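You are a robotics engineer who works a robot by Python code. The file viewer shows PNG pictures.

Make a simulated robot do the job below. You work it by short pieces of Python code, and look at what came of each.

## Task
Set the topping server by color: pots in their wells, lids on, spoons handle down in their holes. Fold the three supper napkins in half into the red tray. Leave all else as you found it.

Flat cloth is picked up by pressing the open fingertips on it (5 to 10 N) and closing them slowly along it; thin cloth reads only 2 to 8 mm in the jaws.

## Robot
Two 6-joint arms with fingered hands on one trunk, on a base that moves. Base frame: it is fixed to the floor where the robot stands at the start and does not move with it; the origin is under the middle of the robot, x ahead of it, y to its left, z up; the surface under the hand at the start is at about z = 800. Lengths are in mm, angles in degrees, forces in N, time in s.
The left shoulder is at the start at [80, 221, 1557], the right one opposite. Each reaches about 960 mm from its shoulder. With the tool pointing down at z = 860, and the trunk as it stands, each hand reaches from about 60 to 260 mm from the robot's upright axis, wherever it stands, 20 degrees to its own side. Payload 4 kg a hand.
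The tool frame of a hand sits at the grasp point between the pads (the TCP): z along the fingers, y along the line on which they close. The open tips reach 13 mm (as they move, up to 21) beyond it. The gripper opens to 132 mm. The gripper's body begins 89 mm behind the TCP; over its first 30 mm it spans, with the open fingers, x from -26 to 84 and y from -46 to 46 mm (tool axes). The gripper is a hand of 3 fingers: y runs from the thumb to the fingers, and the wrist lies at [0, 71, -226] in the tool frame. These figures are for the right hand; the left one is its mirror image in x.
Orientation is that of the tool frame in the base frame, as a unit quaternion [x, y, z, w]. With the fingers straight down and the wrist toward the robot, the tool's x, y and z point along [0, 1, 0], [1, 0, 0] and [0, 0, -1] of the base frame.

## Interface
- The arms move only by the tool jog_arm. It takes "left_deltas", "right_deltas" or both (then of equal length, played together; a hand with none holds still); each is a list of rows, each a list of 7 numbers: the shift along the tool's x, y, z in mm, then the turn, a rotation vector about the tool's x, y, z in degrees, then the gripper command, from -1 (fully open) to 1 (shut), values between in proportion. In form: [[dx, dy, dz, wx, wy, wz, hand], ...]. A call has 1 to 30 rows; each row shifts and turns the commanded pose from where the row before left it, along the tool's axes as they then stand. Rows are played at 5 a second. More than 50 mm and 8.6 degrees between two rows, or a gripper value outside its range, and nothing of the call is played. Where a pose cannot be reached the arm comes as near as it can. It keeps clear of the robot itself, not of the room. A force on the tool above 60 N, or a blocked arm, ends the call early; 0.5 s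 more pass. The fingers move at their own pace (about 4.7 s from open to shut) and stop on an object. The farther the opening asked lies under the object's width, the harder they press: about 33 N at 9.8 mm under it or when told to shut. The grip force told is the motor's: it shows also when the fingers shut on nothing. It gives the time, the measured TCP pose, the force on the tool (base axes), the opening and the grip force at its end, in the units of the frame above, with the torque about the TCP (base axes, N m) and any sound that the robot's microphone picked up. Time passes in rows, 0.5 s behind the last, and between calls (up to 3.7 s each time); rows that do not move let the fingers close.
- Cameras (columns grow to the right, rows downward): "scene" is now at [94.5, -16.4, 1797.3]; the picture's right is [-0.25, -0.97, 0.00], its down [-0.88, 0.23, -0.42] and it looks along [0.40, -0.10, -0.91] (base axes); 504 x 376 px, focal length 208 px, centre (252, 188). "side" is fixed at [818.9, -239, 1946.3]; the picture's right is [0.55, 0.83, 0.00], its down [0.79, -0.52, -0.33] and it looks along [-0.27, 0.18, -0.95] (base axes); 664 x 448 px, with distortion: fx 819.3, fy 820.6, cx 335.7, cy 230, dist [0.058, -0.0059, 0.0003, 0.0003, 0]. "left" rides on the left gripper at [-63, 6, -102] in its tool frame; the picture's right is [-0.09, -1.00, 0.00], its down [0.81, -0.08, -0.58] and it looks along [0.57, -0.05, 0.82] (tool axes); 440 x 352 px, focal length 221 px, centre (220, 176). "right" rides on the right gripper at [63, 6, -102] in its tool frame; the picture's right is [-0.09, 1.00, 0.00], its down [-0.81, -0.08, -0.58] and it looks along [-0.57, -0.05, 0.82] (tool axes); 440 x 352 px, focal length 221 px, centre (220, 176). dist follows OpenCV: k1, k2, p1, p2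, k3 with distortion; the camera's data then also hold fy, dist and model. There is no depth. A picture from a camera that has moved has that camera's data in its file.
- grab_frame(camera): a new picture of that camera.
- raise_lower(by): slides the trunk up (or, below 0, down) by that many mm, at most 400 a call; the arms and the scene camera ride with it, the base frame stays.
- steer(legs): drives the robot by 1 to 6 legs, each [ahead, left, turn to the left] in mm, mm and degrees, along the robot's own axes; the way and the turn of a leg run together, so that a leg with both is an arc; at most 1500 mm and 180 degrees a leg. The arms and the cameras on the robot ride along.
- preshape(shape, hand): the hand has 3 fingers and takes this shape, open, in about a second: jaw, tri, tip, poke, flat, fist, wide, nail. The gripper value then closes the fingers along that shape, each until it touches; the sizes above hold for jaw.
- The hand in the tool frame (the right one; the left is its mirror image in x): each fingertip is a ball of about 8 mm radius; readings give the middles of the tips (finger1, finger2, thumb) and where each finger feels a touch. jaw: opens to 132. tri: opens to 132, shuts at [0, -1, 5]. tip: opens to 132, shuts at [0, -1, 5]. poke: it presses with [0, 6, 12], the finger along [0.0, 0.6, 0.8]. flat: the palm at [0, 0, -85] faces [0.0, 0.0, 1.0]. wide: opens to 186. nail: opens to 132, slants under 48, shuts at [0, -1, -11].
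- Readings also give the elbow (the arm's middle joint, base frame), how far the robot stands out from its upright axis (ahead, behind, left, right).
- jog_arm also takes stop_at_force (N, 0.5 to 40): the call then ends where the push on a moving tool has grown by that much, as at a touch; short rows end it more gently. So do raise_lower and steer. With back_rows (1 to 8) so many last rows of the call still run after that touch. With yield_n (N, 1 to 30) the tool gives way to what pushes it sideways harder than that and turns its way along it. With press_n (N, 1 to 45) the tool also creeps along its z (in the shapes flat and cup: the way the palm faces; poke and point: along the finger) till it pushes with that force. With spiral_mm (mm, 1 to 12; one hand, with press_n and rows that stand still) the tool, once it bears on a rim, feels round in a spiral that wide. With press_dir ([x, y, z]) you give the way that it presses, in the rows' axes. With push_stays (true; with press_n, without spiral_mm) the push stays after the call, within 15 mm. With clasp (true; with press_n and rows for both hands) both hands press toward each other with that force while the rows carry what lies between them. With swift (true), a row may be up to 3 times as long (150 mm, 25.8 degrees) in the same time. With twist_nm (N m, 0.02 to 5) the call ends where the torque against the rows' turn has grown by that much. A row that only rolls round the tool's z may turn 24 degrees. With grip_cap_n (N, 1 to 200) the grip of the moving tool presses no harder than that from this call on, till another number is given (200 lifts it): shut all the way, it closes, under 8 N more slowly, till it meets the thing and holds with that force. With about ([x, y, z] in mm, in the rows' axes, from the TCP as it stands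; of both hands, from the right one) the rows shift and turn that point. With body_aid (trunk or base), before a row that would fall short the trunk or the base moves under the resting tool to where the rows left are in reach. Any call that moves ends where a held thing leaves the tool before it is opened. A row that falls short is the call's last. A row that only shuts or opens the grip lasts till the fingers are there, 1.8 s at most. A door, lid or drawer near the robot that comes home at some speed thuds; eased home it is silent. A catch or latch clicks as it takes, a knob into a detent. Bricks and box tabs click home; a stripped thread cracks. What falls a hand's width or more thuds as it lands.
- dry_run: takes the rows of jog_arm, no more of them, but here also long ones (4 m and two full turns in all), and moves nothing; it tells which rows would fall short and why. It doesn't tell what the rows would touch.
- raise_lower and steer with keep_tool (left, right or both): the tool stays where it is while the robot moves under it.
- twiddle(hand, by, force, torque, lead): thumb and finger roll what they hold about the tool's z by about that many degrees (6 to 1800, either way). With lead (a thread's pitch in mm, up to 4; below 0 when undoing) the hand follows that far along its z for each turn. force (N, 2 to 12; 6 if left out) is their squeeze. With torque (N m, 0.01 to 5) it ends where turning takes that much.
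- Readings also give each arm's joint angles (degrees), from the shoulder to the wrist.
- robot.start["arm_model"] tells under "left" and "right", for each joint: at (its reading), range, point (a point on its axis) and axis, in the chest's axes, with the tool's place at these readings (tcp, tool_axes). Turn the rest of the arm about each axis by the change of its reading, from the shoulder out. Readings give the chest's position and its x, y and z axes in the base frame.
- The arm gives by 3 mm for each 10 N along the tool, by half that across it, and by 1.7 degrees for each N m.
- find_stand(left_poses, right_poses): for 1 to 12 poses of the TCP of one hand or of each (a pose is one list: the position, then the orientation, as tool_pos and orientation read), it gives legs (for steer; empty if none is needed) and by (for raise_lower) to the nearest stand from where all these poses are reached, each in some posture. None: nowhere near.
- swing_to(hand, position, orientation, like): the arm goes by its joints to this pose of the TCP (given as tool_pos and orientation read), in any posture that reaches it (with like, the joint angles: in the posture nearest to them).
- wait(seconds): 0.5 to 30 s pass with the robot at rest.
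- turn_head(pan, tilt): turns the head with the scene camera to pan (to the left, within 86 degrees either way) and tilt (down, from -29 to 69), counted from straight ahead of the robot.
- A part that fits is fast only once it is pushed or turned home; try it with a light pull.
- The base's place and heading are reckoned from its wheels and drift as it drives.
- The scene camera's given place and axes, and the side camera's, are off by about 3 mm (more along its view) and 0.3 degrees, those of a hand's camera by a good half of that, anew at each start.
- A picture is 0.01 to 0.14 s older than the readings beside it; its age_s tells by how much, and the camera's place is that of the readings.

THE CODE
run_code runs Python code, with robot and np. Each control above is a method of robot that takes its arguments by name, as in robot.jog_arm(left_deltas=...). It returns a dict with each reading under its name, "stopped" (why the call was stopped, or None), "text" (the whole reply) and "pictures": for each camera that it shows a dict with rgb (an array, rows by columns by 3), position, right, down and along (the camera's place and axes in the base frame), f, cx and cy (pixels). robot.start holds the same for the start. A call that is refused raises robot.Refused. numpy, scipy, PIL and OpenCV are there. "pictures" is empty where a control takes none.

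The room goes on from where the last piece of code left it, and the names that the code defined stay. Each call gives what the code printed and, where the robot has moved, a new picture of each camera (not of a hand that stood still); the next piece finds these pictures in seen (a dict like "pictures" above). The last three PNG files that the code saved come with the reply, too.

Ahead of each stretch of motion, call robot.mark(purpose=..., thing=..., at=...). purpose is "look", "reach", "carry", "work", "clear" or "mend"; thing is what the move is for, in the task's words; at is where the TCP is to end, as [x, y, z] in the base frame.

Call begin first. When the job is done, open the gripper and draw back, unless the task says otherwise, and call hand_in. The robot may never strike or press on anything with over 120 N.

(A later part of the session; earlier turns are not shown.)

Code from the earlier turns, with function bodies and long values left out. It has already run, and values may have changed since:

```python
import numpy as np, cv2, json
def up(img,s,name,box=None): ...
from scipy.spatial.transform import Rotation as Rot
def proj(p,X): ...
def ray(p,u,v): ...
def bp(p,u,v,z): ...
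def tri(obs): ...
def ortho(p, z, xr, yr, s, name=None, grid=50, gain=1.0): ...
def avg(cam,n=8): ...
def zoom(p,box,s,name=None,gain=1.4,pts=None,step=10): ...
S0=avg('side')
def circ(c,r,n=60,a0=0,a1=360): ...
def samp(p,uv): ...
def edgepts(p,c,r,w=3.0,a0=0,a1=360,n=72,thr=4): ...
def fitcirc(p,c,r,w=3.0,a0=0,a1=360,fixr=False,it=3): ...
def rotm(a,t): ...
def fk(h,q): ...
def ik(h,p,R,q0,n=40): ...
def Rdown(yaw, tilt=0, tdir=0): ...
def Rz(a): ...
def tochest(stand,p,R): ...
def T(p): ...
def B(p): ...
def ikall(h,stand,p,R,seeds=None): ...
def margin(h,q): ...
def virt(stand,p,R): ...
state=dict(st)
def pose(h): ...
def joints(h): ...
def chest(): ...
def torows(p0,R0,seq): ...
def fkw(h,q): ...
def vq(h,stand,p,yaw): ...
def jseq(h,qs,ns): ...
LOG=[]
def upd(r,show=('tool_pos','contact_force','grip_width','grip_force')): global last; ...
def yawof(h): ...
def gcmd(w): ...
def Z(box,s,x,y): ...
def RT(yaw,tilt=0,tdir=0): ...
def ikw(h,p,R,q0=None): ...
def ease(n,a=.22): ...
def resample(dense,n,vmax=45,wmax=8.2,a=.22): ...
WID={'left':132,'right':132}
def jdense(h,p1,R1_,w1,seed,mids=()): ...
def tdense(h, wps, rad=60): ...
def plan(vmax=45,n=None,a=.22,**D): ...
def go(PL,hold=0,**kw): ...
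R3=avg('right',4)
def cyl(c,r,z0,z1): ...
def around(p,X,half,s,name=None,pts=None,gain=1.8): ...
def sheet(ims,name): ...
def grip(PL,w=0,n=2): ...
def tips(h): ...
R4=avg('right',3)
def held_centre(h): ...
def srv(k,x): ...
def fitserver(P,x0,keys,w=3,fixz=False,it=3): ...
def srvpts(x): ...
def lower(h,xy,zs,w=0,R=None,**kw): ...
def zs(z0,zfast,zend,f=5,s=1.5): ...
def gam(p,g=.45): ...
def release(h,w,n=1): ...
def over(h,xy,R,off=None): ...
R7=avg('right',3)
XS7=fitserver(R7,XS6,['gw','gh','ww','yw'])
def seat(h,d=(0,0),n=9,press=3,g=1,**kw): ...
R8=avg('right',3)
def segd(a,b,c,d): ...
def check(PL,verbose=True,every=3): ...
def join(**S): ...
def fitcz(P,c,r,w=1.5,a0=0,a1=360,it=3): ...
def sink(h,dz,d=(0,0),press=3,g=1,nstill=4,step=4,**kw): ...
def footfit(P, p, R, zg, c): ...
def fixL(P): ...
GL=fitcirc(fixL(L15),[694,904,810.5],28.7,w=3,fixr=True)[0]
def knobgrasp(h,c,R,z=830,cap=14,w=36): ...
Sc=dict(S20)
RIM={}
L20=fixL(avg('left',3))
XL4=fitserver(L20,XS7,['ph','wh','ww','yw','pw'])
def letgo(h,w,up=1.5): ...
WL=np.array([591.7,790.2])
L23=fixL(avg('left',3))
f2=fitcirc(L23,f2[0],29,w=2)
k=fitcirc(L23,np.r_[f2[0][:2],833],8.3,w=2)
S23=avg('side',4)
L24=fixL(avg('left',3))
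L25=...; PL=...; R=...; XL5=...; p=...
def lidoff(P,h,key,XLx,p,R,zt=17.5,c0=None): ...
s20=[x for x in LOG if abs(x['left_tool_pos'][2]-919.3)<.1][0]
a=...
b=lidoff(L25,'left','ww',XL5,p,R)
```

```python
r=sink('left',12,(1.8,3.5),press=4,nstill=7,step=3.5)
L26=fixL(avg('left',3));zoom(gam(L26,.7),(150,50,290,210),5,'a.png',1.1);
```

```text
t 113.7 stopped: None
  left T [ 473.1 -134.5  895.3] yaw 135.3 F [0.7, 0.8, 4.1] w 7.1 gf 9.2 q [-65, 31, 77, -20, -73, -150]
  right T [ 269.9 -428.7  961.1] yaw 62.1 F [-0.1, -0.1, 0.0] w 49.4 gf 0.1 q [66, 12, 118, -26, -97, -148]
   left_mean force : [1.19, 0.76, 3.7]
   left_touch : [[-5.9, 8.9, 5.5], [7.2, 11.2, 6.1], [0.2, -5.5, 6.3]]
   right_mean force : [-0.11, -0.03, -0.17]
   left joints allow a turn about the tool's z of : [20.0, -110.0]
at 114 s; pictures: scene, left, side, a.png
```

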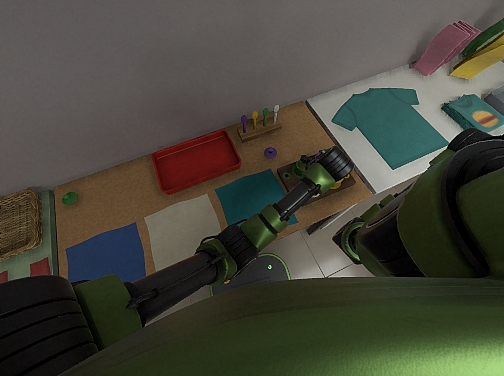

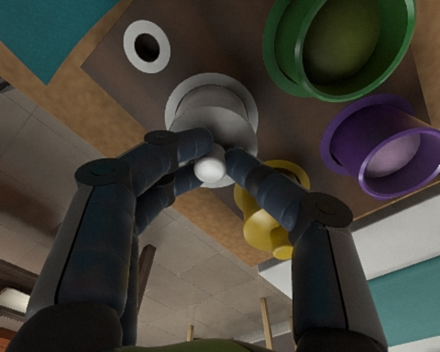

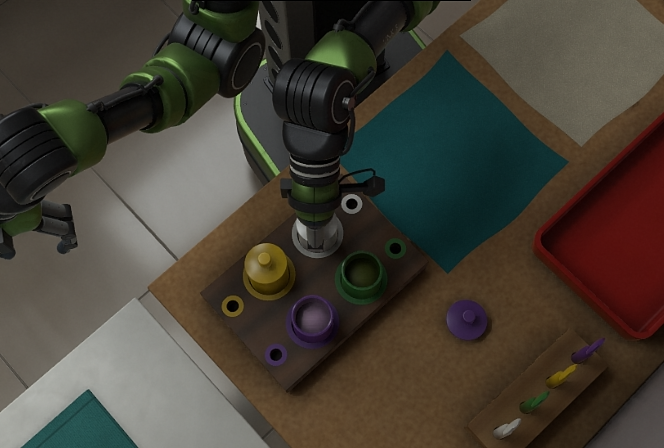

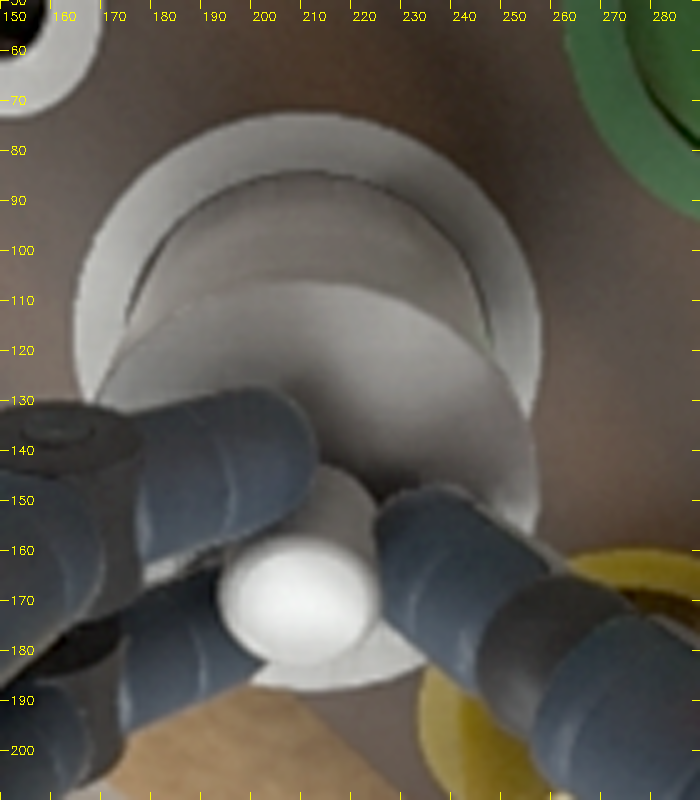

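```python
p,R=pose('left')
robot.mark(purpose='clear',thing='white lid',at=[p[0],p[1],945])
r=letgo('left',34,2.8)
p,R=pose('left')
robot.mark(purpose='reach',thing='green lid',at=[GL[0],GL[1],830])
PL=plan(vmax=47,a=.16,left=tdense('left',[([p[0],p[1],940],RT(135),36),(B([660,300,930]),RT(-170),42),([GL[0]-12,GL[1]-25,910],RT(-120),44),([GL[0],GL[1],868],RT(-120),44)],rad=40))
check(PL,False);r=go(PL)
L27=fixL(avg('left',3))
f2=fitcirc(L27,np.r_[GL[:2],811],29,w=4);f2=fitcirc(L27,f2[0],29,w=2);k=fitcirc(L27,np.r_[f2[0][:2],833],8.3,w=2);print(f2,k)
around(L27,f2[0],60,5,'a.png',pts=[circ(f2[0],f2[1]),circ(k[0],k[1])],gain=1.3);
S27=avg('side',4);zoom(gam(S27,.6),(235,195,400,355),5,'b.png',1.2);
```

```text
t 115.2 stopped: None
  left T [ 472.4 -133.9  895.5] yaw 135.4 F [0.9, 0.3, -1.0] w 34.3 gf 0.0 q [-65, 31, 77, -20, -73, -150]
  right T [ 270.1 -428.9  960.9] yaw 62.1 F [-0.1, 0.2, -0.2] w 49.4 gf 0.0 q [66, 12, 118, -26, -97, -148]
   left_mean force : [0.81, 0.38, -0.9]
   right_mean force : [-0.07, 0.12, -0.16]
   left joints allow a turn about the tool's z of : [20.0, -110.0]
left rows 26 max 47.4 5.5 margin 17.8
arm-arm axis distance 189
every row is in reach
t 121.8 stopped: None
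  left T [837.6 777.1 870.6] yaw -120.2 F [0.8, 0.3, -0.1] w 42.7 gf 0.1 q [36, 34, 68, -23, -68, -144]
  right T [ 270.3 -427.9  961.5] yaw 62.1 F [0.1, -0.1, -0.4] w 49.4 gf 0.0 q [66, 12, 118, -26, -97, -149]
   left joints allow a turn about the tool's z of : [20.0, -80.0]
(array([694.03598346, 905.83984276, 811.        ]), np.float64(28.955452935202384), np.float64(0.16856622050228687), 72) (array([693.91379258, 905.51785807, 833.        ]), np.float64(8.509556187769432), np.float64(0.2976879800711725), 71)
at 122 s; pictures: scene, left, side, a.png, b.png
```

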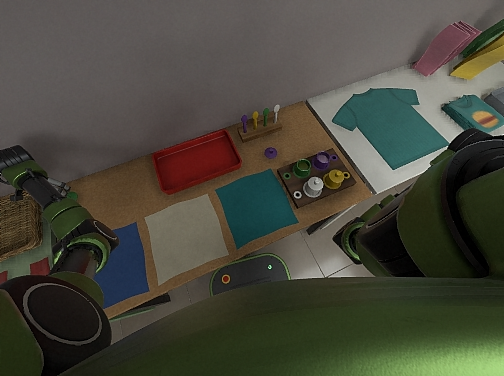

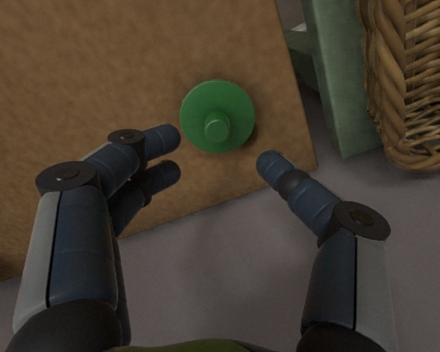

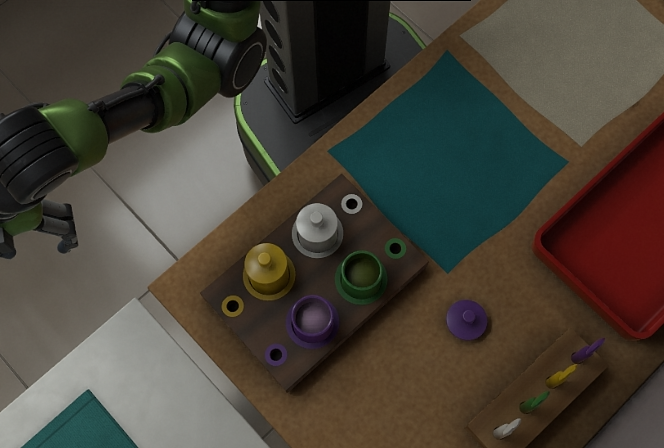

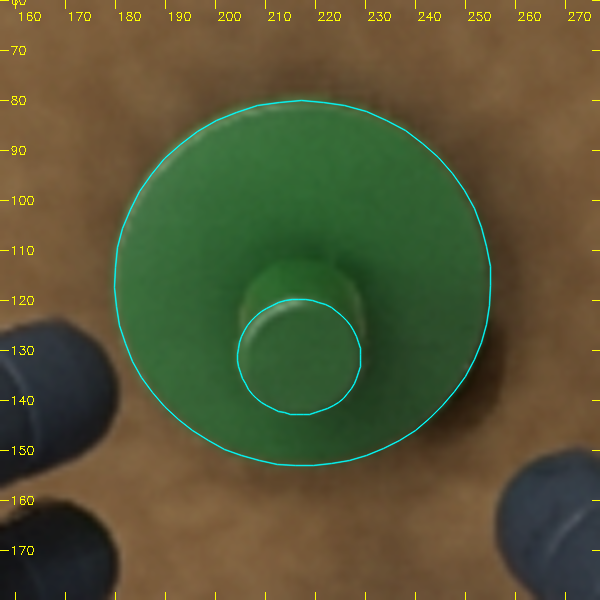

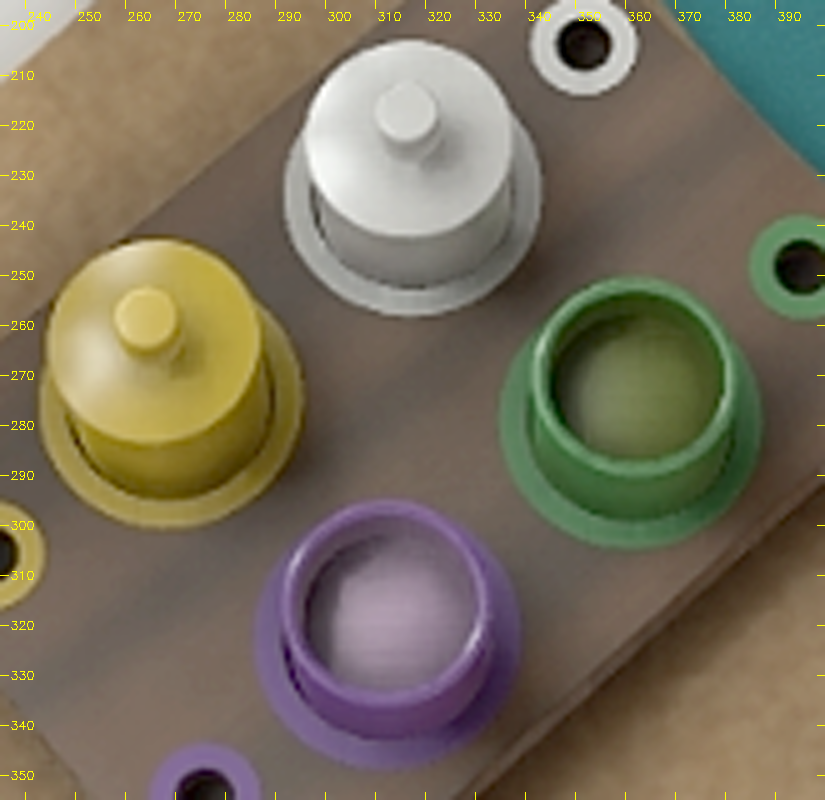

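```python
r=knobgrasp('left',[694,905.7],RT(-120),z=830.5,cap=9)
L28=fixL(avg('left',3));zg=pose('left')[0][2]
if state['left_grip_width']>5:
    tg=over('left',RIM['gw']+[-1,-.6],RT(145));p,R=pose('left');WID['left']=0
    robot.mark(purpose='carry',thing='green lid',at=[tg[0],tg[1],896])
    PL=plan(vmax=45,a=.18,left=tdense('left',[([p[0]-3,p[1]-3,910],RT(-120),0),(B([700,320,935]),RT(-168),0),(np.r_[tg,942]+B([4,14,0]),RT(145),0),([tg[0],tg[1],918],RT(145),0)],rad=45))
    check(PL,False);r=go(PL)
    L29=fixL(avg('left',3));p,R=pose('left');print(held_centre('left'))
    XL6=fitserver(L29,XL5,['gh','gw','pw','ph'])
    b=lidoff(L29,'left','gw',XL6,p,R)
    sheet([zoom(gam(L28,.7),(150,50,290,210),5,None,1.1),zoom(gam(L29,.6),(150,50,290,210),5,None,1.2,pts=[circ(b[0],28.9),circ(b[1],27.3),circ(b[1],24.2),circ(srv('gw',XL6),37.1)])],'a.png')
```

```text
t 124.8 stopped: None
  left T [835.2 780.8 830.1] yaw -120.2 F [0.6, 1.4, -0.7] w 10.9 gf 8.7 q [36, 34, 62, -23, -62, -142]
  right T [ 270.3 -427.9  961.6] yaw 62.1 F [0.0, -0.1, -0.2] w 49.4 gf 0.0 q [66, 12, 118, -26, -97, -149]
   left_mean force : [0.47, 0.94, -0.69]
   left_touch : [[-6.9, 7.0, 4.2], [7.5, 6.7, 5.5], [0.3, -6.8, 3.3]]
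   right_mean force : [0.0, 0.05, -0.38]
   left joints allow a turn about the tool's z of : [20.0, -60.0]
[[-12.7, 10.7, 5.4], [12.2, 11.6, 5.6], [-1.0, -13.4, 2.9]] (array([0.08020045, 2.01445416]), np.float64(15.452256473042437))
left rows 28 max 44.7 4.6 margin 17.1
arm-arm axis distance 245
every row is in reach
t 131.7 stopped: None
  left T [ 565.4 -135.9  921.7] yaw 145.2 F [1.1, 0.3, -1.4] w 11.1 gf 9.2 q [-58, 38, 70, -21, -73, -148]
  right T [ 270.1 -429.   960.9] yaw 62.1 F [-0.1, -0.1, -0.5] w 49.4 gf 0.1 q [66, 12, 118, -26, -97, -148]
   left_touch : [[-7.0, 7.0, 5.0], [6.9, 6.9, 4.6], [0.9, -6.7, 3.2]]
   left joints allow a turn about the tool's z of : [20.0, -80.0]
(array([0.08020045, 2.01445416]), np.float64(15.452256473042437))
server [ -5.12  -2.38   0.1  831.3 ] n 238 inl 144 {'gh': [563.4, 27.1], 'wh': [472.7, 12.8], 'ph': [598.2, -196.0], 'yh': [507.5, -210.1], 'gw': [573.7, -39.1], 'ww': [483.0, -53.3], 'pw': [587.8, -129.8], 'yw': [497.1, -144.0]}
lid tool [ 0.86  1.16 17.51] shift tool [ 0.68  4.73 28.7 ]
at 132 s; pictures: scene, left, side, a.png
```

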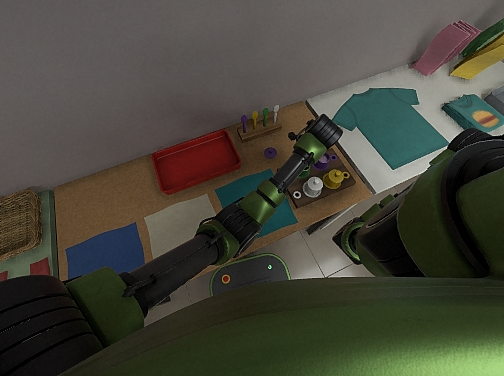

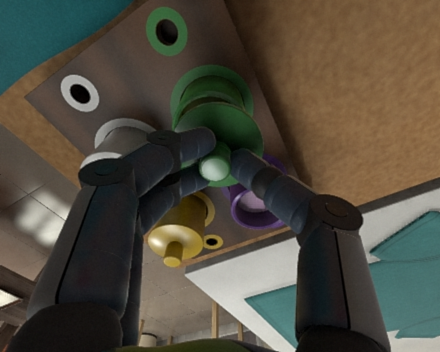

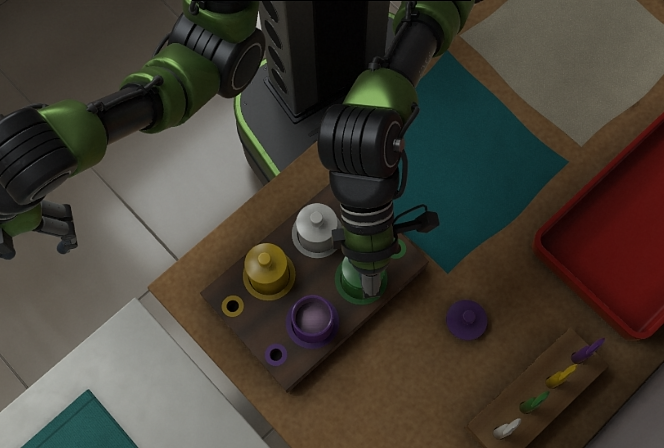

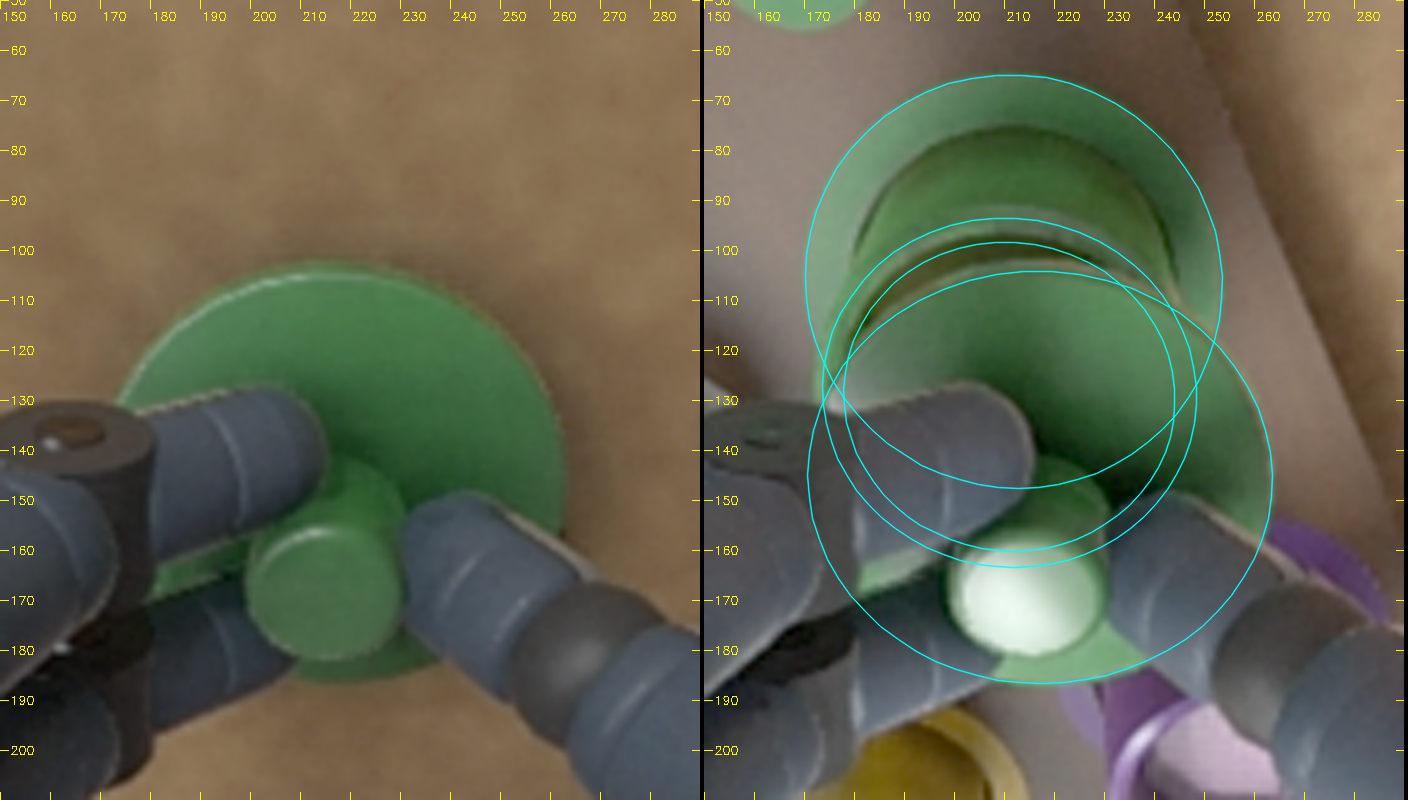

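```python
r=sink('left',16,(0.0,4.9),press=4,nstill=7,step=3.5)
L30=fixL(avg('left',3));zoom(gam(L30,.6),(150,50,290,210),5,'a.png',1.1);
```

```text
t 134.5 stopped: None
  left T [ 561.8 -132.7  894.9] yaw 145.3 F [1.2, 0.9, 3.2] w 11.3 gf 9.2 q [-58, 36, 68, -22, -70, -146]
  right T [ 270.  -428.8  960.9] yaw 62.1 F [0.2, -0.3, -0.7] w 49.4 gf 0.1 q [66, 12, 118, -26, -97, -148]
   left_mean force : [0.54, 1.26, 4.4]
   left_touch : [[-7.5, 6.5, 7.0], [7.5, 7.1, 5.6], [0.8, -6.6, 3.7]]
   right_mean force : [0.05, -0.14, -0.47]
   left joints allow a turn about the tool's z of : [20.0, -70.0]
at 135 s; pictures: scene, left, side, a.png
```

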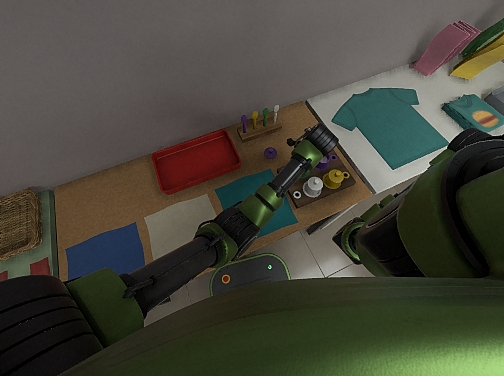

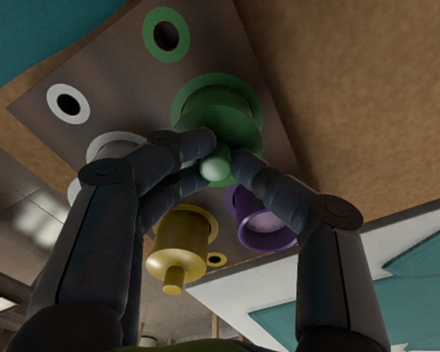

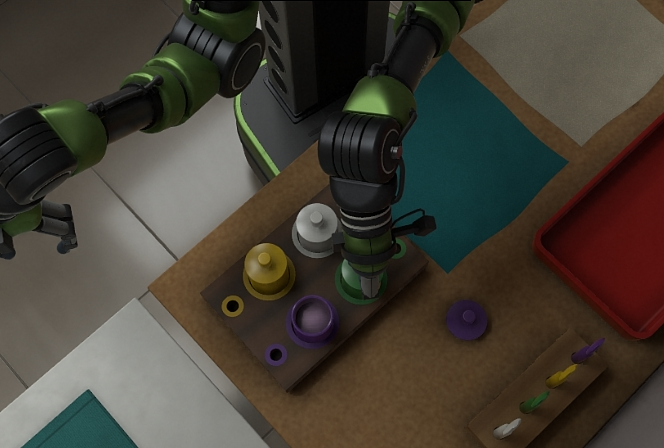

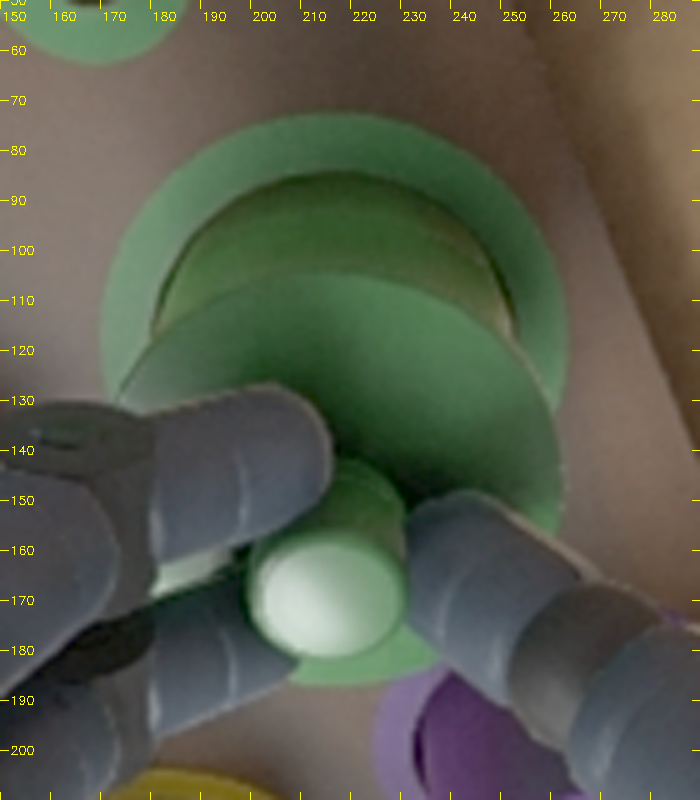

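```python
p,R=pose('left')
robot.mark(purpose='clear',thing='green lid',at=[p[0],p[1],945])
r=letgo('left',34,2.8)
pl,Rl=pose('left');PLd=np.array([701.5,55.4])
sL=plan(vmax=44,left=tdense('left',[([pl[0],pl[1],950],RT(145),36),(B([570,130,960]),RT(165),44),(B([570,380,960]),RT(-178),50)],rad=40))['left']
sR=plan(vmax=44,right=tdense('right',[(B([450,-310,962]),RT(95),46),(B([680,-85,950]),RT(138),44),([PLd[0],PLd[1],868],RT(140),44)],rad=60))['right']
PL=join(left=(sL,0),right=(sR,5));check(PL)
```

```text
t 136.0 stopped: None
  left T [ 562.  -132.6  896. ] yaw 145.3 F [1.2, 0.6, -0.5] w 35.1 gf 0.1 q [-58, 36, 68, -22, -70, -146]
  right T [ 270.1 -428.9  960.8] yaw 62.1 F [0.1, -0.1, -0.4] w 49.4 gf 0.1 q [66, 12, 118, -26, -97, -148]
   left_mean force : [1.2, 0.61, -0.54]
   right_mean force : [0.06, -0.17, -0.43]
   left joints allow a turn about the tool's z of : [20.0, -80.0]
l 0 [ 562. -133.  902.] tilt 0 q [-58, 37, 67, -21, -70, -146] e 0.0 umax 610 elb [ 372.  222. 1079.]
l 3 [564. -74. 952.] tilt 0 q [-55, 31, 86, -21, -83, -150] e 0.0 umax 607 elb [ 368.  253. 1054.]
l 6 [568.  58. 957.] tilt 0 q [-49, 17, 110, -23, -93, -150] e 0.0 umax 615 elb [ 348.  336. 1007.]
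l 9 [570. 191. 960.] tilt 0 q [-38, 4, 128, -23, -98, -153] e 0.0 umax 619 elb [315. 412. 984.]
l 12 [570. 323. 960.] tilt 0 q [-21, -8, 141, -18, -97, -159] e 0.0 umax 620 elb [262. 465. 978.]
l 15 [570. 380. 960.] tilt 0 q [-10, -11, 144, -14, -95, -164] e 0.1 umax 620 elb [240. 471. 980.]
l 18 [570. 380. 960.] tilt 0 q [-10, -11, 144, -14, -95, -164] e 0.1 umax 620 elb [240. 471. 980.]
l 21 [570. 380. 960.] tilt 0 q [-10, -11, 144, -14, -95, -164] e 0.1 umax 620 elb [240. 471. 980.]
l 22 [570. 380. 960.] tilt 0 q [-10, -11, 144, -14, -95, -164] e 0.1 umax 620 elb [240. 471. 980.]
left rows 23 max 44.3 3.4 margin 2.9
r 0 [ 270. -429.  961.] tilt 0 q [65, 12, 118, -26, -97, -148] e 0.0 umax 368 elb [229. -89. 996.]
r 3 [ 270. -429.  961.] tilt 0 q [65, 12, 118, -26, -97, -148] e 0.0 umax 368 elb [229. -89. 996.]
r 6 [ 289. -417.  961.] tilt 0 q [63, 11, 120, -26, -97, -149] e 0.0 umax 383 elb [232. -80. 993.]
r 9 [ 380. -356.  962.] tilt 0 q [49, 7, 125, -25, -98, -151] e 0.0 umax 455 elb [243. -47. 987.]
r 12 [ 484. -276.  960.] tilt 0 q [31, 6, 126, -24, -98, -152] e 0.0 umax 535 elb [257. -26. 985.]
r 15 [ 578. -185.  955.] tilt 0 q [13, 8, 122, -24, -96, -152] e 0.0 umax 609 elb [281. -11. 988.]
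r 18 [670. -94. 941.] tilt 0 q [0, 14, 112, -22, -91, -152] e 0.0 umax 706 elb [323.   3. 999.]
r 21 [700. -63. 873.] tilt 0 q [-4, 13, 101, -22, -80, -148] e 0.0 umax 738 elb [318.  13. 997.]
r 22 [701. -61. 868.] tilt 0 q [-5, 13, 100, -22, -79, -147] e 0.0 umax 739 elb [318.  13. 997.]
right rows 23 max 43.7 6.7 margin 16.9
arm-arm axis distance 247
every row is in reach
at 136 s; pictures: scene, left, side
```

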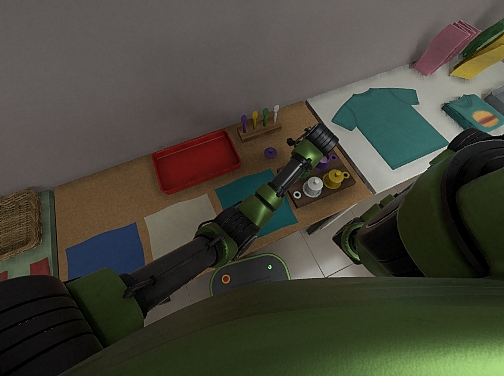

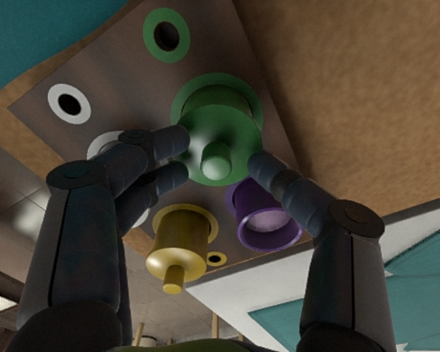

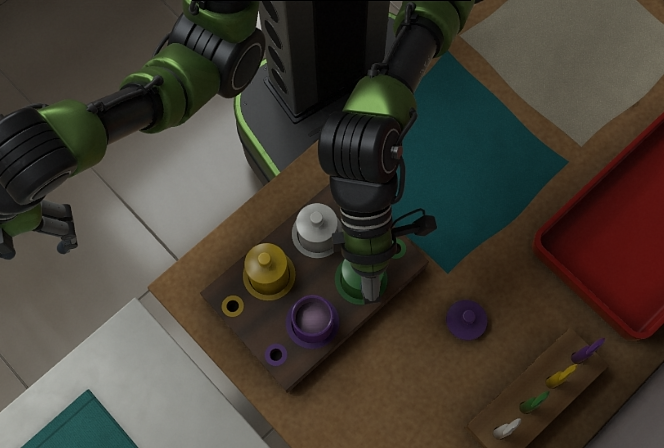

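```python
sL=plan(vmax=44,left=tdense('left',[([pl[0],pl[1],950],RT(145),36),(B([595,110,950]),RT(162),44),(B([620,320,950]),RT(176),50)],rad=40))['left']
PL=join(left=(sL,0),right=(sR,4));check(PL,False)
robot.mark(purpose='reach',thing='purple lid',at=[PLd[0],PLd[1],830])
r=go(PL)
R31=avg('right',3)
f2=fitcirc(R31,np.r_[PLd[:2],811],29,w=4);f2=fitcirc(R31,f2[0],29,w=2);k=fitcirc(R31,np.r_[f2[0][:2],833],8.3,w=2);print(f2,k)
around(R31,f2[0],60,5,'a.png',pts=[circ(f2[0],f2[1]),circ(k[0],k[1])],gain=1.6);
zoom(gam(R31,.7),(100,170,380,352),5,'b.png',1.3);
```

```text
left rows 22 max 42.5 2.9 margin 8.3
right rows 22 max 43.7 6.7 margin 16.9
arm-arm axis distance 247
every row is in reach
t 141.6 stopped: None
  left T [620.1 319.6 950.3] yaw 175.7 F [1.1, 0.9, -0.3] w 49.7 gf 0.1 q [-17, -2, 134, -14, -93, -164]
  right T [701.6 -61.9 868.9] yaw 139.7 F [-0.5, 0.0, -0.2] w 43.7 gf 0.1 q [-4, 12, 101, -22, -80, -148]
   left joints allow a turn about the tool's z of : [10.0, -50.0]
   right joints allow a turn about the tool's z of : [70.0, -20.0]
(array([702.20122004,  56.14900799, 811.        ]), np.float64(28.96142820038376), np.float64(0.11476938791749092), 72) (array([702.20740112,  56.10149957, 833.        ]), np.float64(8.593543362643157), np.float64(0.2017170599436966), 71)
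at 142 s; pictures: scene, right, left, side, a.png, b.png
```

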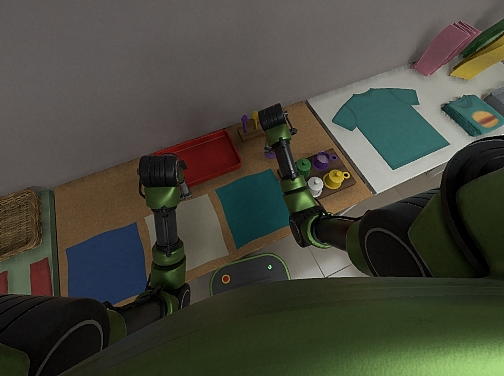

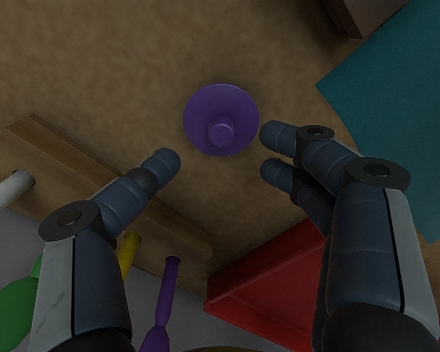

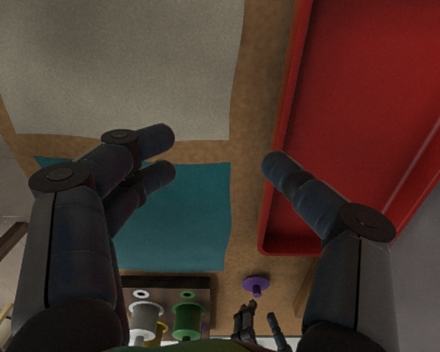

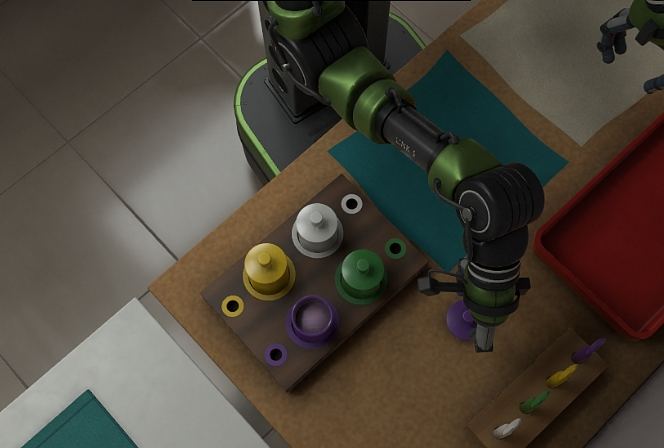

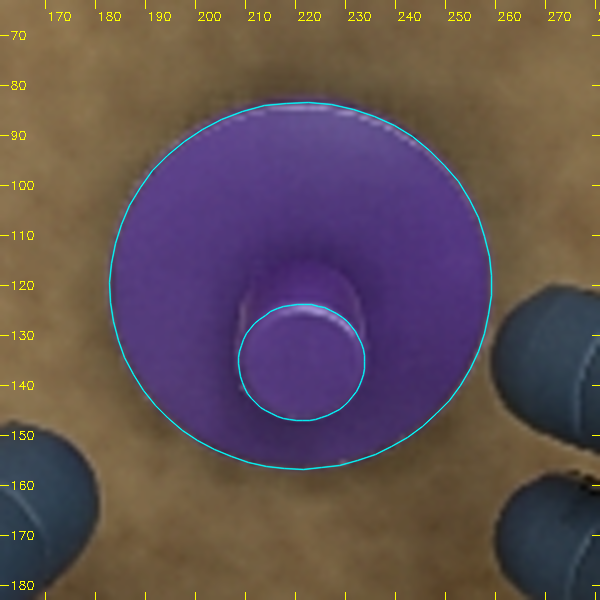

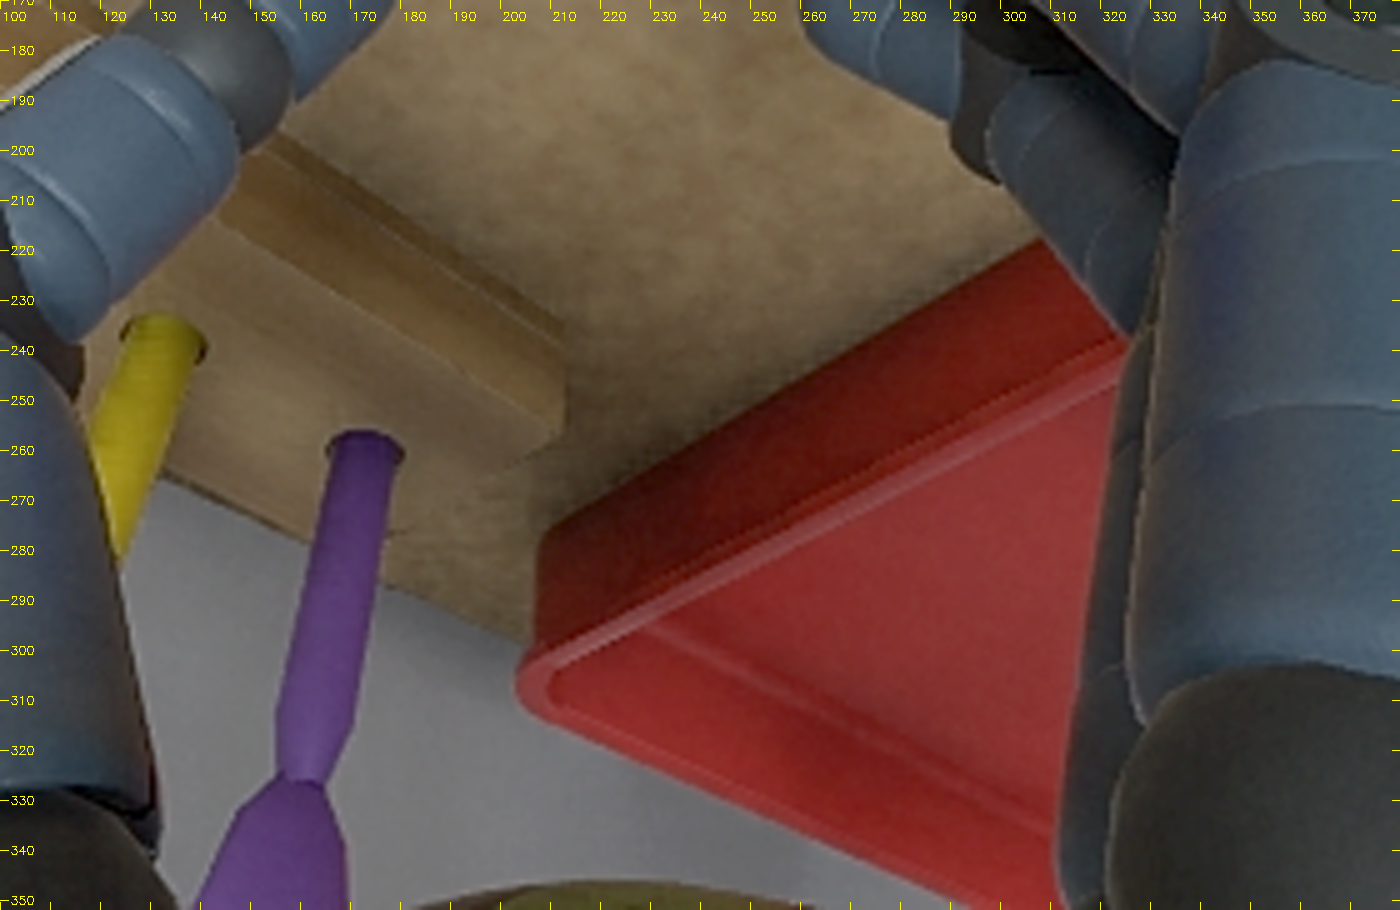

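```python
a=fitcirc(Sc,[589.6,-128.6,877.5],24.4,w=1.4);b=fitcirc(Sc,[589.6,-128.6,877.5],27.5,w=1.3);print(a,b)
print(fitcirc(R7,[589.5,-128.5,876],27.3,w=1.5),fitcirc(R8,[589.5,-128.5,876],27.3,w=1.5))
RIM['pw']=(a[0][:2]+b[0][:2])/2
r=knobgrasp('right',[702.2,56.1],RT(140),z=830.5,cap=9)
R32=avg('right',3)
if state['right_grip_width']>5:
    tg=over('right',RIM['pw'],RT(122));p,R=pose('right');WID['right']=0
    robot.mark(purpose='carry',thing='purple lid',at=[tg[0],tg[1],896])
    PL=plan(vmax=36,right=tdense('right',[([p[0],p[1],935],RT(140),0),(np.r_[tg,942]+B([10,8,0]),RT(122),0),([tg[0],tg[1],917],RT(122),0)],rad=45))
    check(PL,False);r=go(PL)
    R33=avg('right',3);p,R=pose('right');print(held_centre('right'))
    XR=fitserver(R33,XS7,['ph','pw','yh','yw'])
    b=lidoff(R33,'right','pw',XR,p,R,zt=18.5)
    sheet([zoom(gam(R32,.6),(150,50,290,210),5,None,1.2),zoom(gam(R33,.6),(150,50,290,210),5,None,1.3,pts=[circ(b[0],28.9),circ(b[1],27.3),circ(b[1],24.2),circ(srv('pw',XR),37.1)])],'a.png')
```

```text
(array([ 589.99461718, -129.57693815,  877.5       ]), np.float64(24.684159640045124), np.float64(0.3332574808546749), 72) (array([ 589.83438224, -129.41364397,  877.5       ]), np.float64(27.52048855849769), np.float64(0.4324295634578359), 72)
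(array([ 588.61411771, -127.36371478,  876.        ]), np.float64(27.101679303331686), np.float64(0.2297947032663039), 60) (array([ 589.04054856, -125.67659708,  876.        ]), np.float64(25.65849331595005), np.float64(0.5006082701040402), 44)
t 144.6 stopped: None
  left T [619.9 319.6 950.2] yaw 175.7 F [1.2, 1.0, -0.5] w 49.7 gf 0.0 q [-17, -2, 134, -14, -93, -164]
  right T [704.1 -62.5 830.2] yaw 140.2 F [0.4, -0.2, 0.3] w 7.1 gf 6.0 q [-4, 11, 96, -22, -73, -146]
   left_mean force : [1.17, 0.97, -0.35]
   right_mean force : [0.17, -0.23, 0.37]
   right_touch : [[7.1, 10.7, 5.7], [-6.2, 8.9, 5.4], [2.0, -5.4, 3.7]]
   right joints allow a turn about the tool's z of : [80.0, -20.0]
[[12.1, 15.3, 5.9], [-11.4, 12.2, 5.3], [-0.4, -11.5, 4.2]] (array([1.65508925, 3.85658151]), np.float64(15.493482094516892))
right rows 12 max 33.6 3.0 margin 14.6
arm-arm axis distance 332
every row is in reach
t 147.6 stopped: None
  left T [620.1 319.1 950.2] yaw 175.7 F [1.2, 1.1, -0.3] w 49.7 gf 0.1 q [-17, -2, 134, -14, -93, -164]
  right T [ 563.6 -228.2  915.7] yaw 122.0 F [-0.2, -0.2, -0.7] w 7.4 gf 8.6 q [21, 5, 119, -17, -87, -158]
   right_touch : [[7.3, 11.0, 5.1], [-5.9, 8.2, 5.2], [1.4, -5.4, 4.4]]
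   right joints allow a turn about the tool's z of : [60.0, -10.0]
(array([1.15498517, 3.62446569]), np.float64(15.204191571674764))
server [ -4.42  -1.2   -0.12 830.96] n 150 inl 126 {'gh': [564.5, 28.1], 'wh': [473.8, 14.2], 'ph': [598.5, -195.0], 'yh': [507.8, -208.8], 'gw': [574.6, -38.1], 'ww': [483.9, -51.9], 'pw': [588.4, -128.9], 'yw': [497.6, -142.7]}
lid tool [-0.04  2.91 18.5 ] shift tool [ 0.83  1.3  21.7 ]
at 148 s; pictures: scene, right, side, a.png
```

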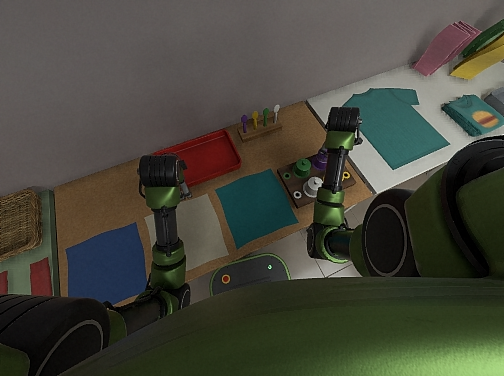

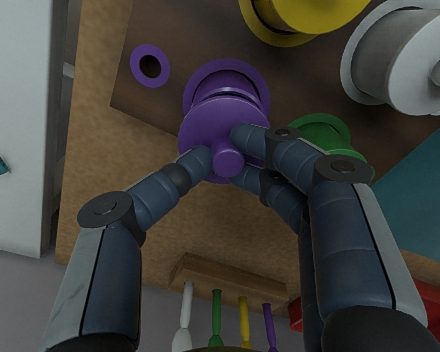

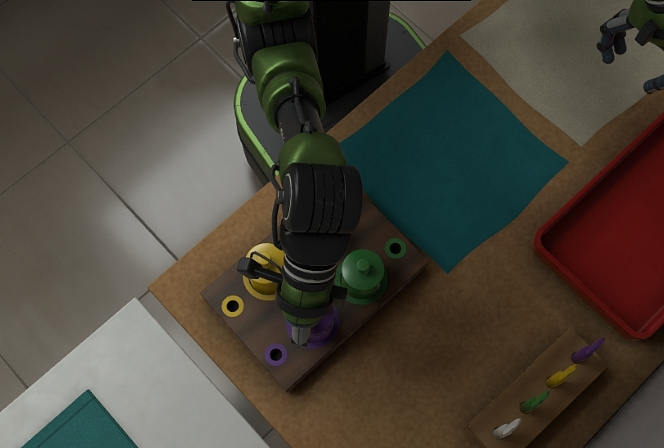

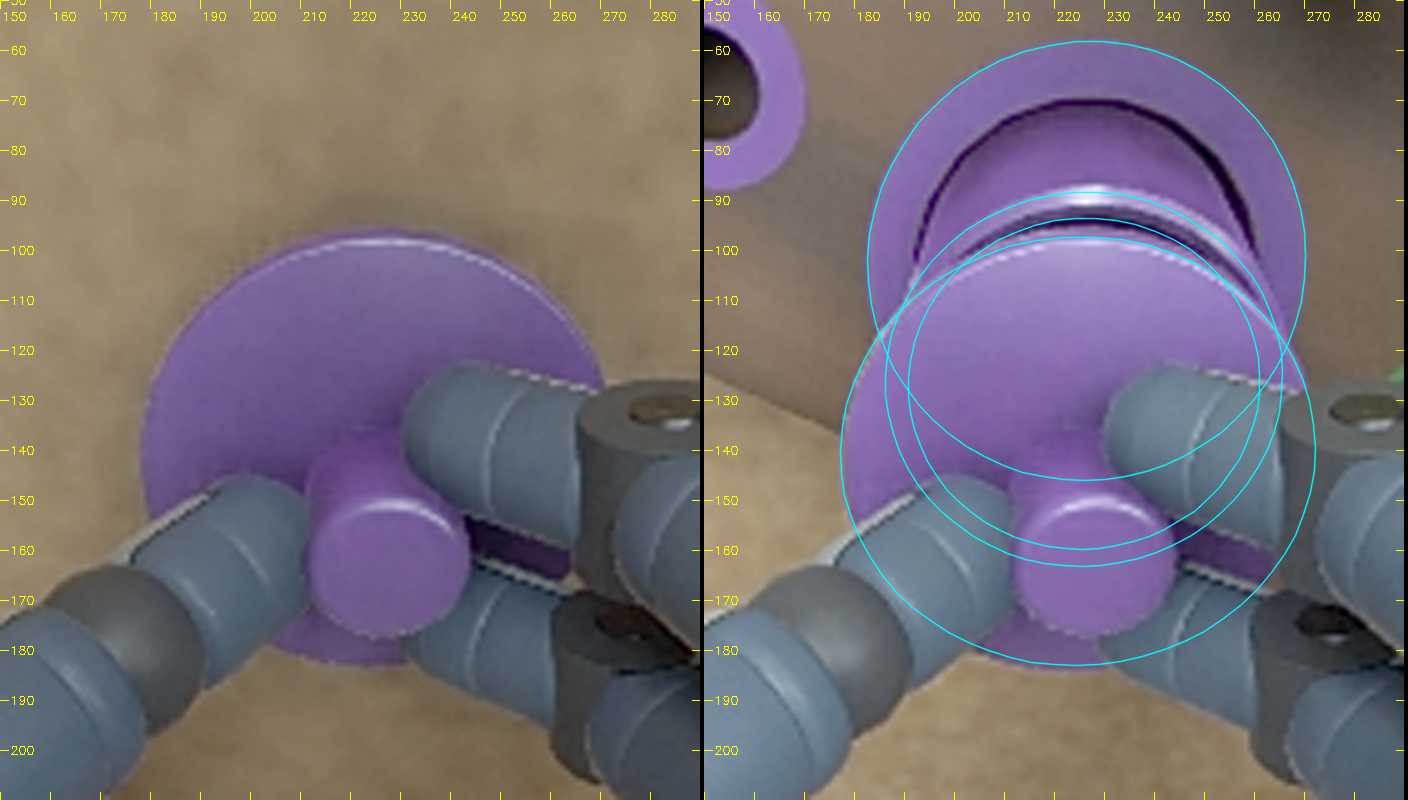

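```python
r=sink('right',12,(1.4,1.6),press=4,nstill=6,step=3.5)
R34=avg('right',3);zoom(gam(R34,.6),(150,50,290,210),4,'a.png',1.2);
# spoons: zooms for triangulation
sheet([zoom(gam(R33,.6),(160,270,300,352),5,None,1.3),zoom(gam(R4,.6),(190,245,320,352),5,None,1.3)],'b.png')
```

```text
t 149.9 stopped: None
  left T [619.8 319.5 950.2] yaw 175.7 F [1.0, 0.7, -0.4] w 49.7 gf 0.0 q [-17, -2, 134, -14, -93, -164]
  right T [ 562.2 -227.6  895.3] yaw 122.0 F [0.0, -0.1, 3.6] w 7.1 gf 8.8 q [21, 3, 117, -17, -84, -156]
   left_mean force : [1.03, 0.92, -0.35]
   right_mean force : [-0.09, 0.13, 2.59]
   right_touch : [[6.9, 10.6, 6.1], [-5.9, 7.9, 5.1], [0.9, -5.6, 4.3]]
   right joints allow a turn about the tool's z of : [60.0, -10.0]
at 150 s; pictures: scene, right, side, a.png, b.png
```

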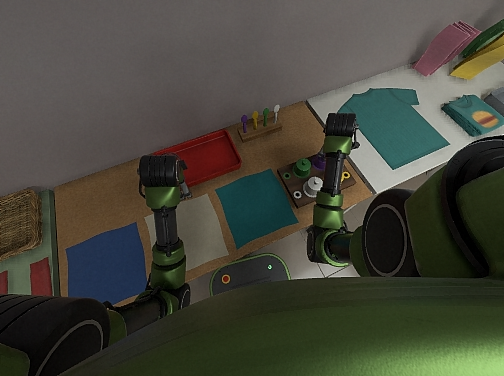

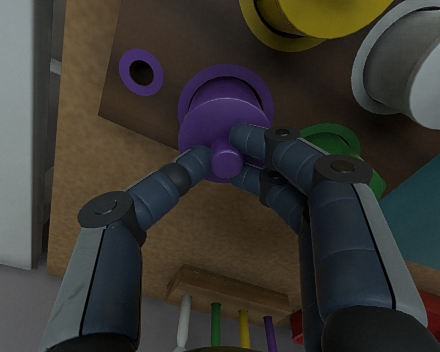

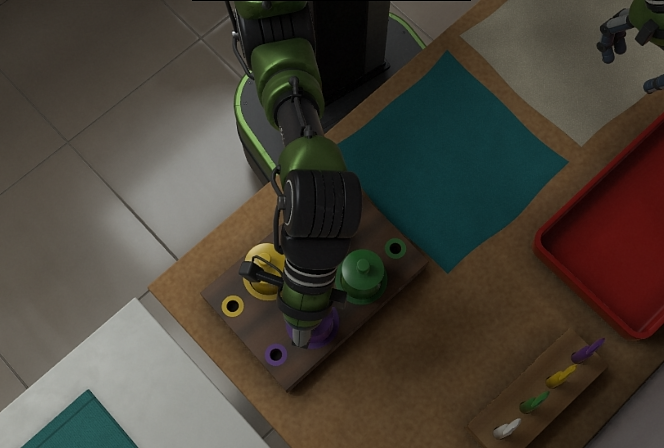

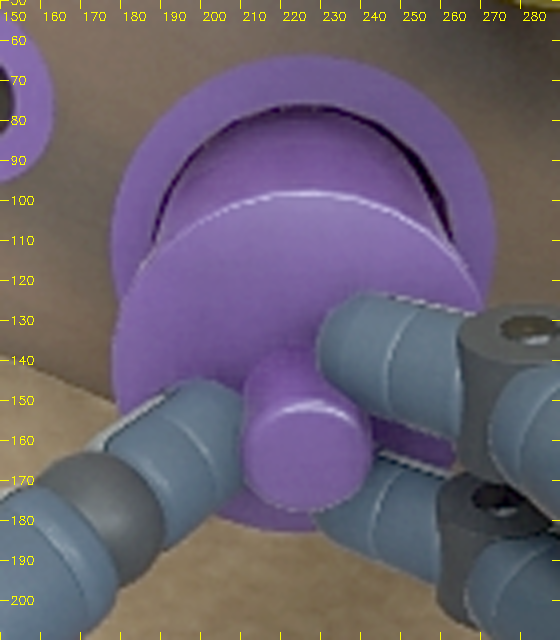

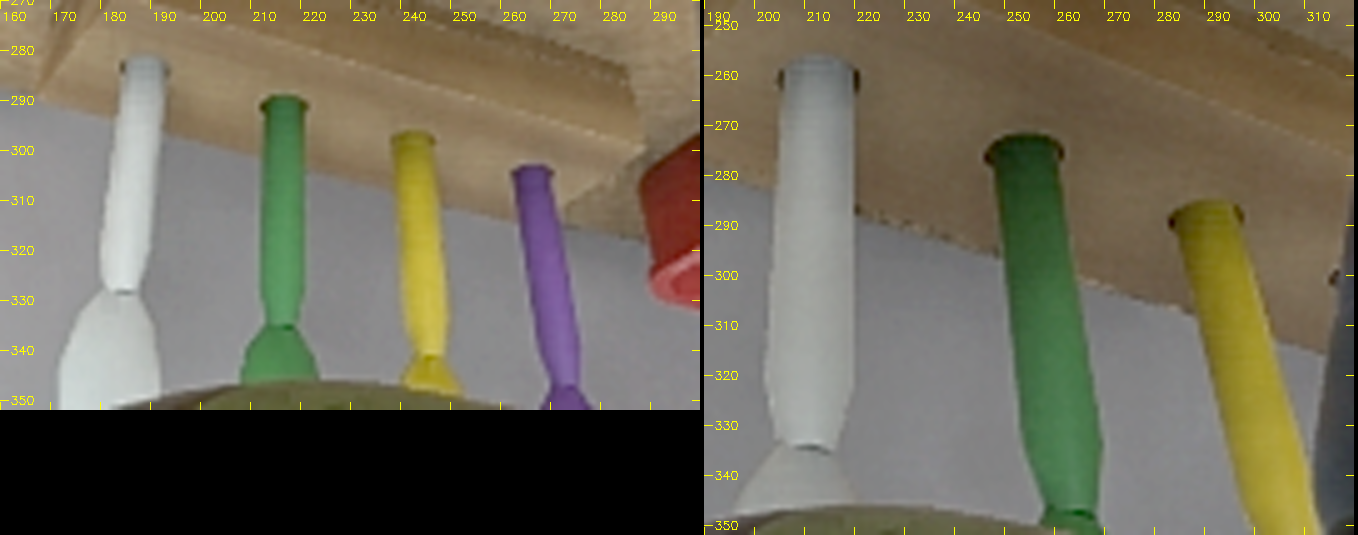

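```python
S0c=dict(S0);S0c['position']=Sc['position']
b3=lambda x,y:(170+x/7,140+y/7); b33=lambda x,y:(160+x/5,270+y/5); bs=lambda x,y:(370+x/6,285+y/6)
SP={}
D={'w':dict(h=[(286,342),(144,68),(778,888)],n=[(268,572),(122,293)],t=[(275,810),(897,808)]),
   'g':dict(h=[(493,440),(284,106),(936,735)],n=[(517,680),(282,327)],t=[(555,910),(1072,645)]),
   'y':dict(h=[(682,533),(413,140),(1091,583)],n=[(738,775),(430,356)],t=[(812,1003),(1236,483)]),
   'p':dict(h=[(856,614),(532,173),(1245,433)],n=[(933,858),(565,386)],t=[(1030,1085),(1403,323)])}
for k,d in D.items():
    h,e=tri([(R3,*b3(*d['h'][0])),(R33,*b33(*d['h'][1])),(S0c,*bs(*d['h'][2]))])
    n,e2=tri([(R3,*b3(*d['n'][0])),(R33,*b33(*d['n'][1]))])
    t,e3=tri([(R3,*b3(*d['t'][0])),(S0c,*bs(*d['t'][1]))])
    SP[k]=(h,n,t);print(k,T(h).round(1),T(n).round(1),T(t).round(1),e,e2,e3)
h=SP['w'][0];dep=(h-R4['position'])@R4['along'];print('handle dia',(76/5)*(dep-15)/220.8,'hole',(82/5)*dep/220.8, 'bowl w',(162/7)*((SP['w'][2]-[0,0,20]-R3['position'])@R3['along'])/220.8)
```

```text
w [ 836.7 -145.2  829.9] [ 834.6 -146.7  893.5] [ 836.3 -139.9  935.7] [array([0.3, 0.4]), array([0.6, 0. ]), array([-0.8,  0.9])] [array([0.8, 0.3]), array([-0.7, -0.2])] [array([3.3, 1. ]), array([-1.3,  2.6])]
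g [838.2 -95.  829.6] [837.2 -96.6 893. ] [839.1 -89.2 933.5] [array([0.4, 0.4]), array([ 0.3, -0.1]), array([-0.5,  0.8])] [array([0.4, 0.2]), array([-0.3, -0.2])] [array([3.1, 0.5]), array([-0.7,  2.7])]
y [839.5 -44.8 829.6] [840.2 -45.5 891.8] [839.6 -39.2 933.8] [array([ 0.5, -0. ]), array([0.3, 0.1]), array([-0.2,  1. ])] [array([0.3, 0.2]), array([-0.2, -0.2])] [array([2. , 0.2]), array([-0.1,  1.8])]
p [840.8   5.5 829.5] [841.8   3.9 891.9] [841.2  11.  933.7] [array([0.5, 0.1]), array([0.5, 0. ]), array([-0.2,  1.2])] [array([0.5, 0.3]), array([-0.4, -0.3])] [array([2. , 0.1]), array([0.1, 1.9])]
handle dia 13.929622273254813 hole 16.14345972961017 bowl w 24.9178134725415
at 150 s; pictures: none, as the robot has not moved
```

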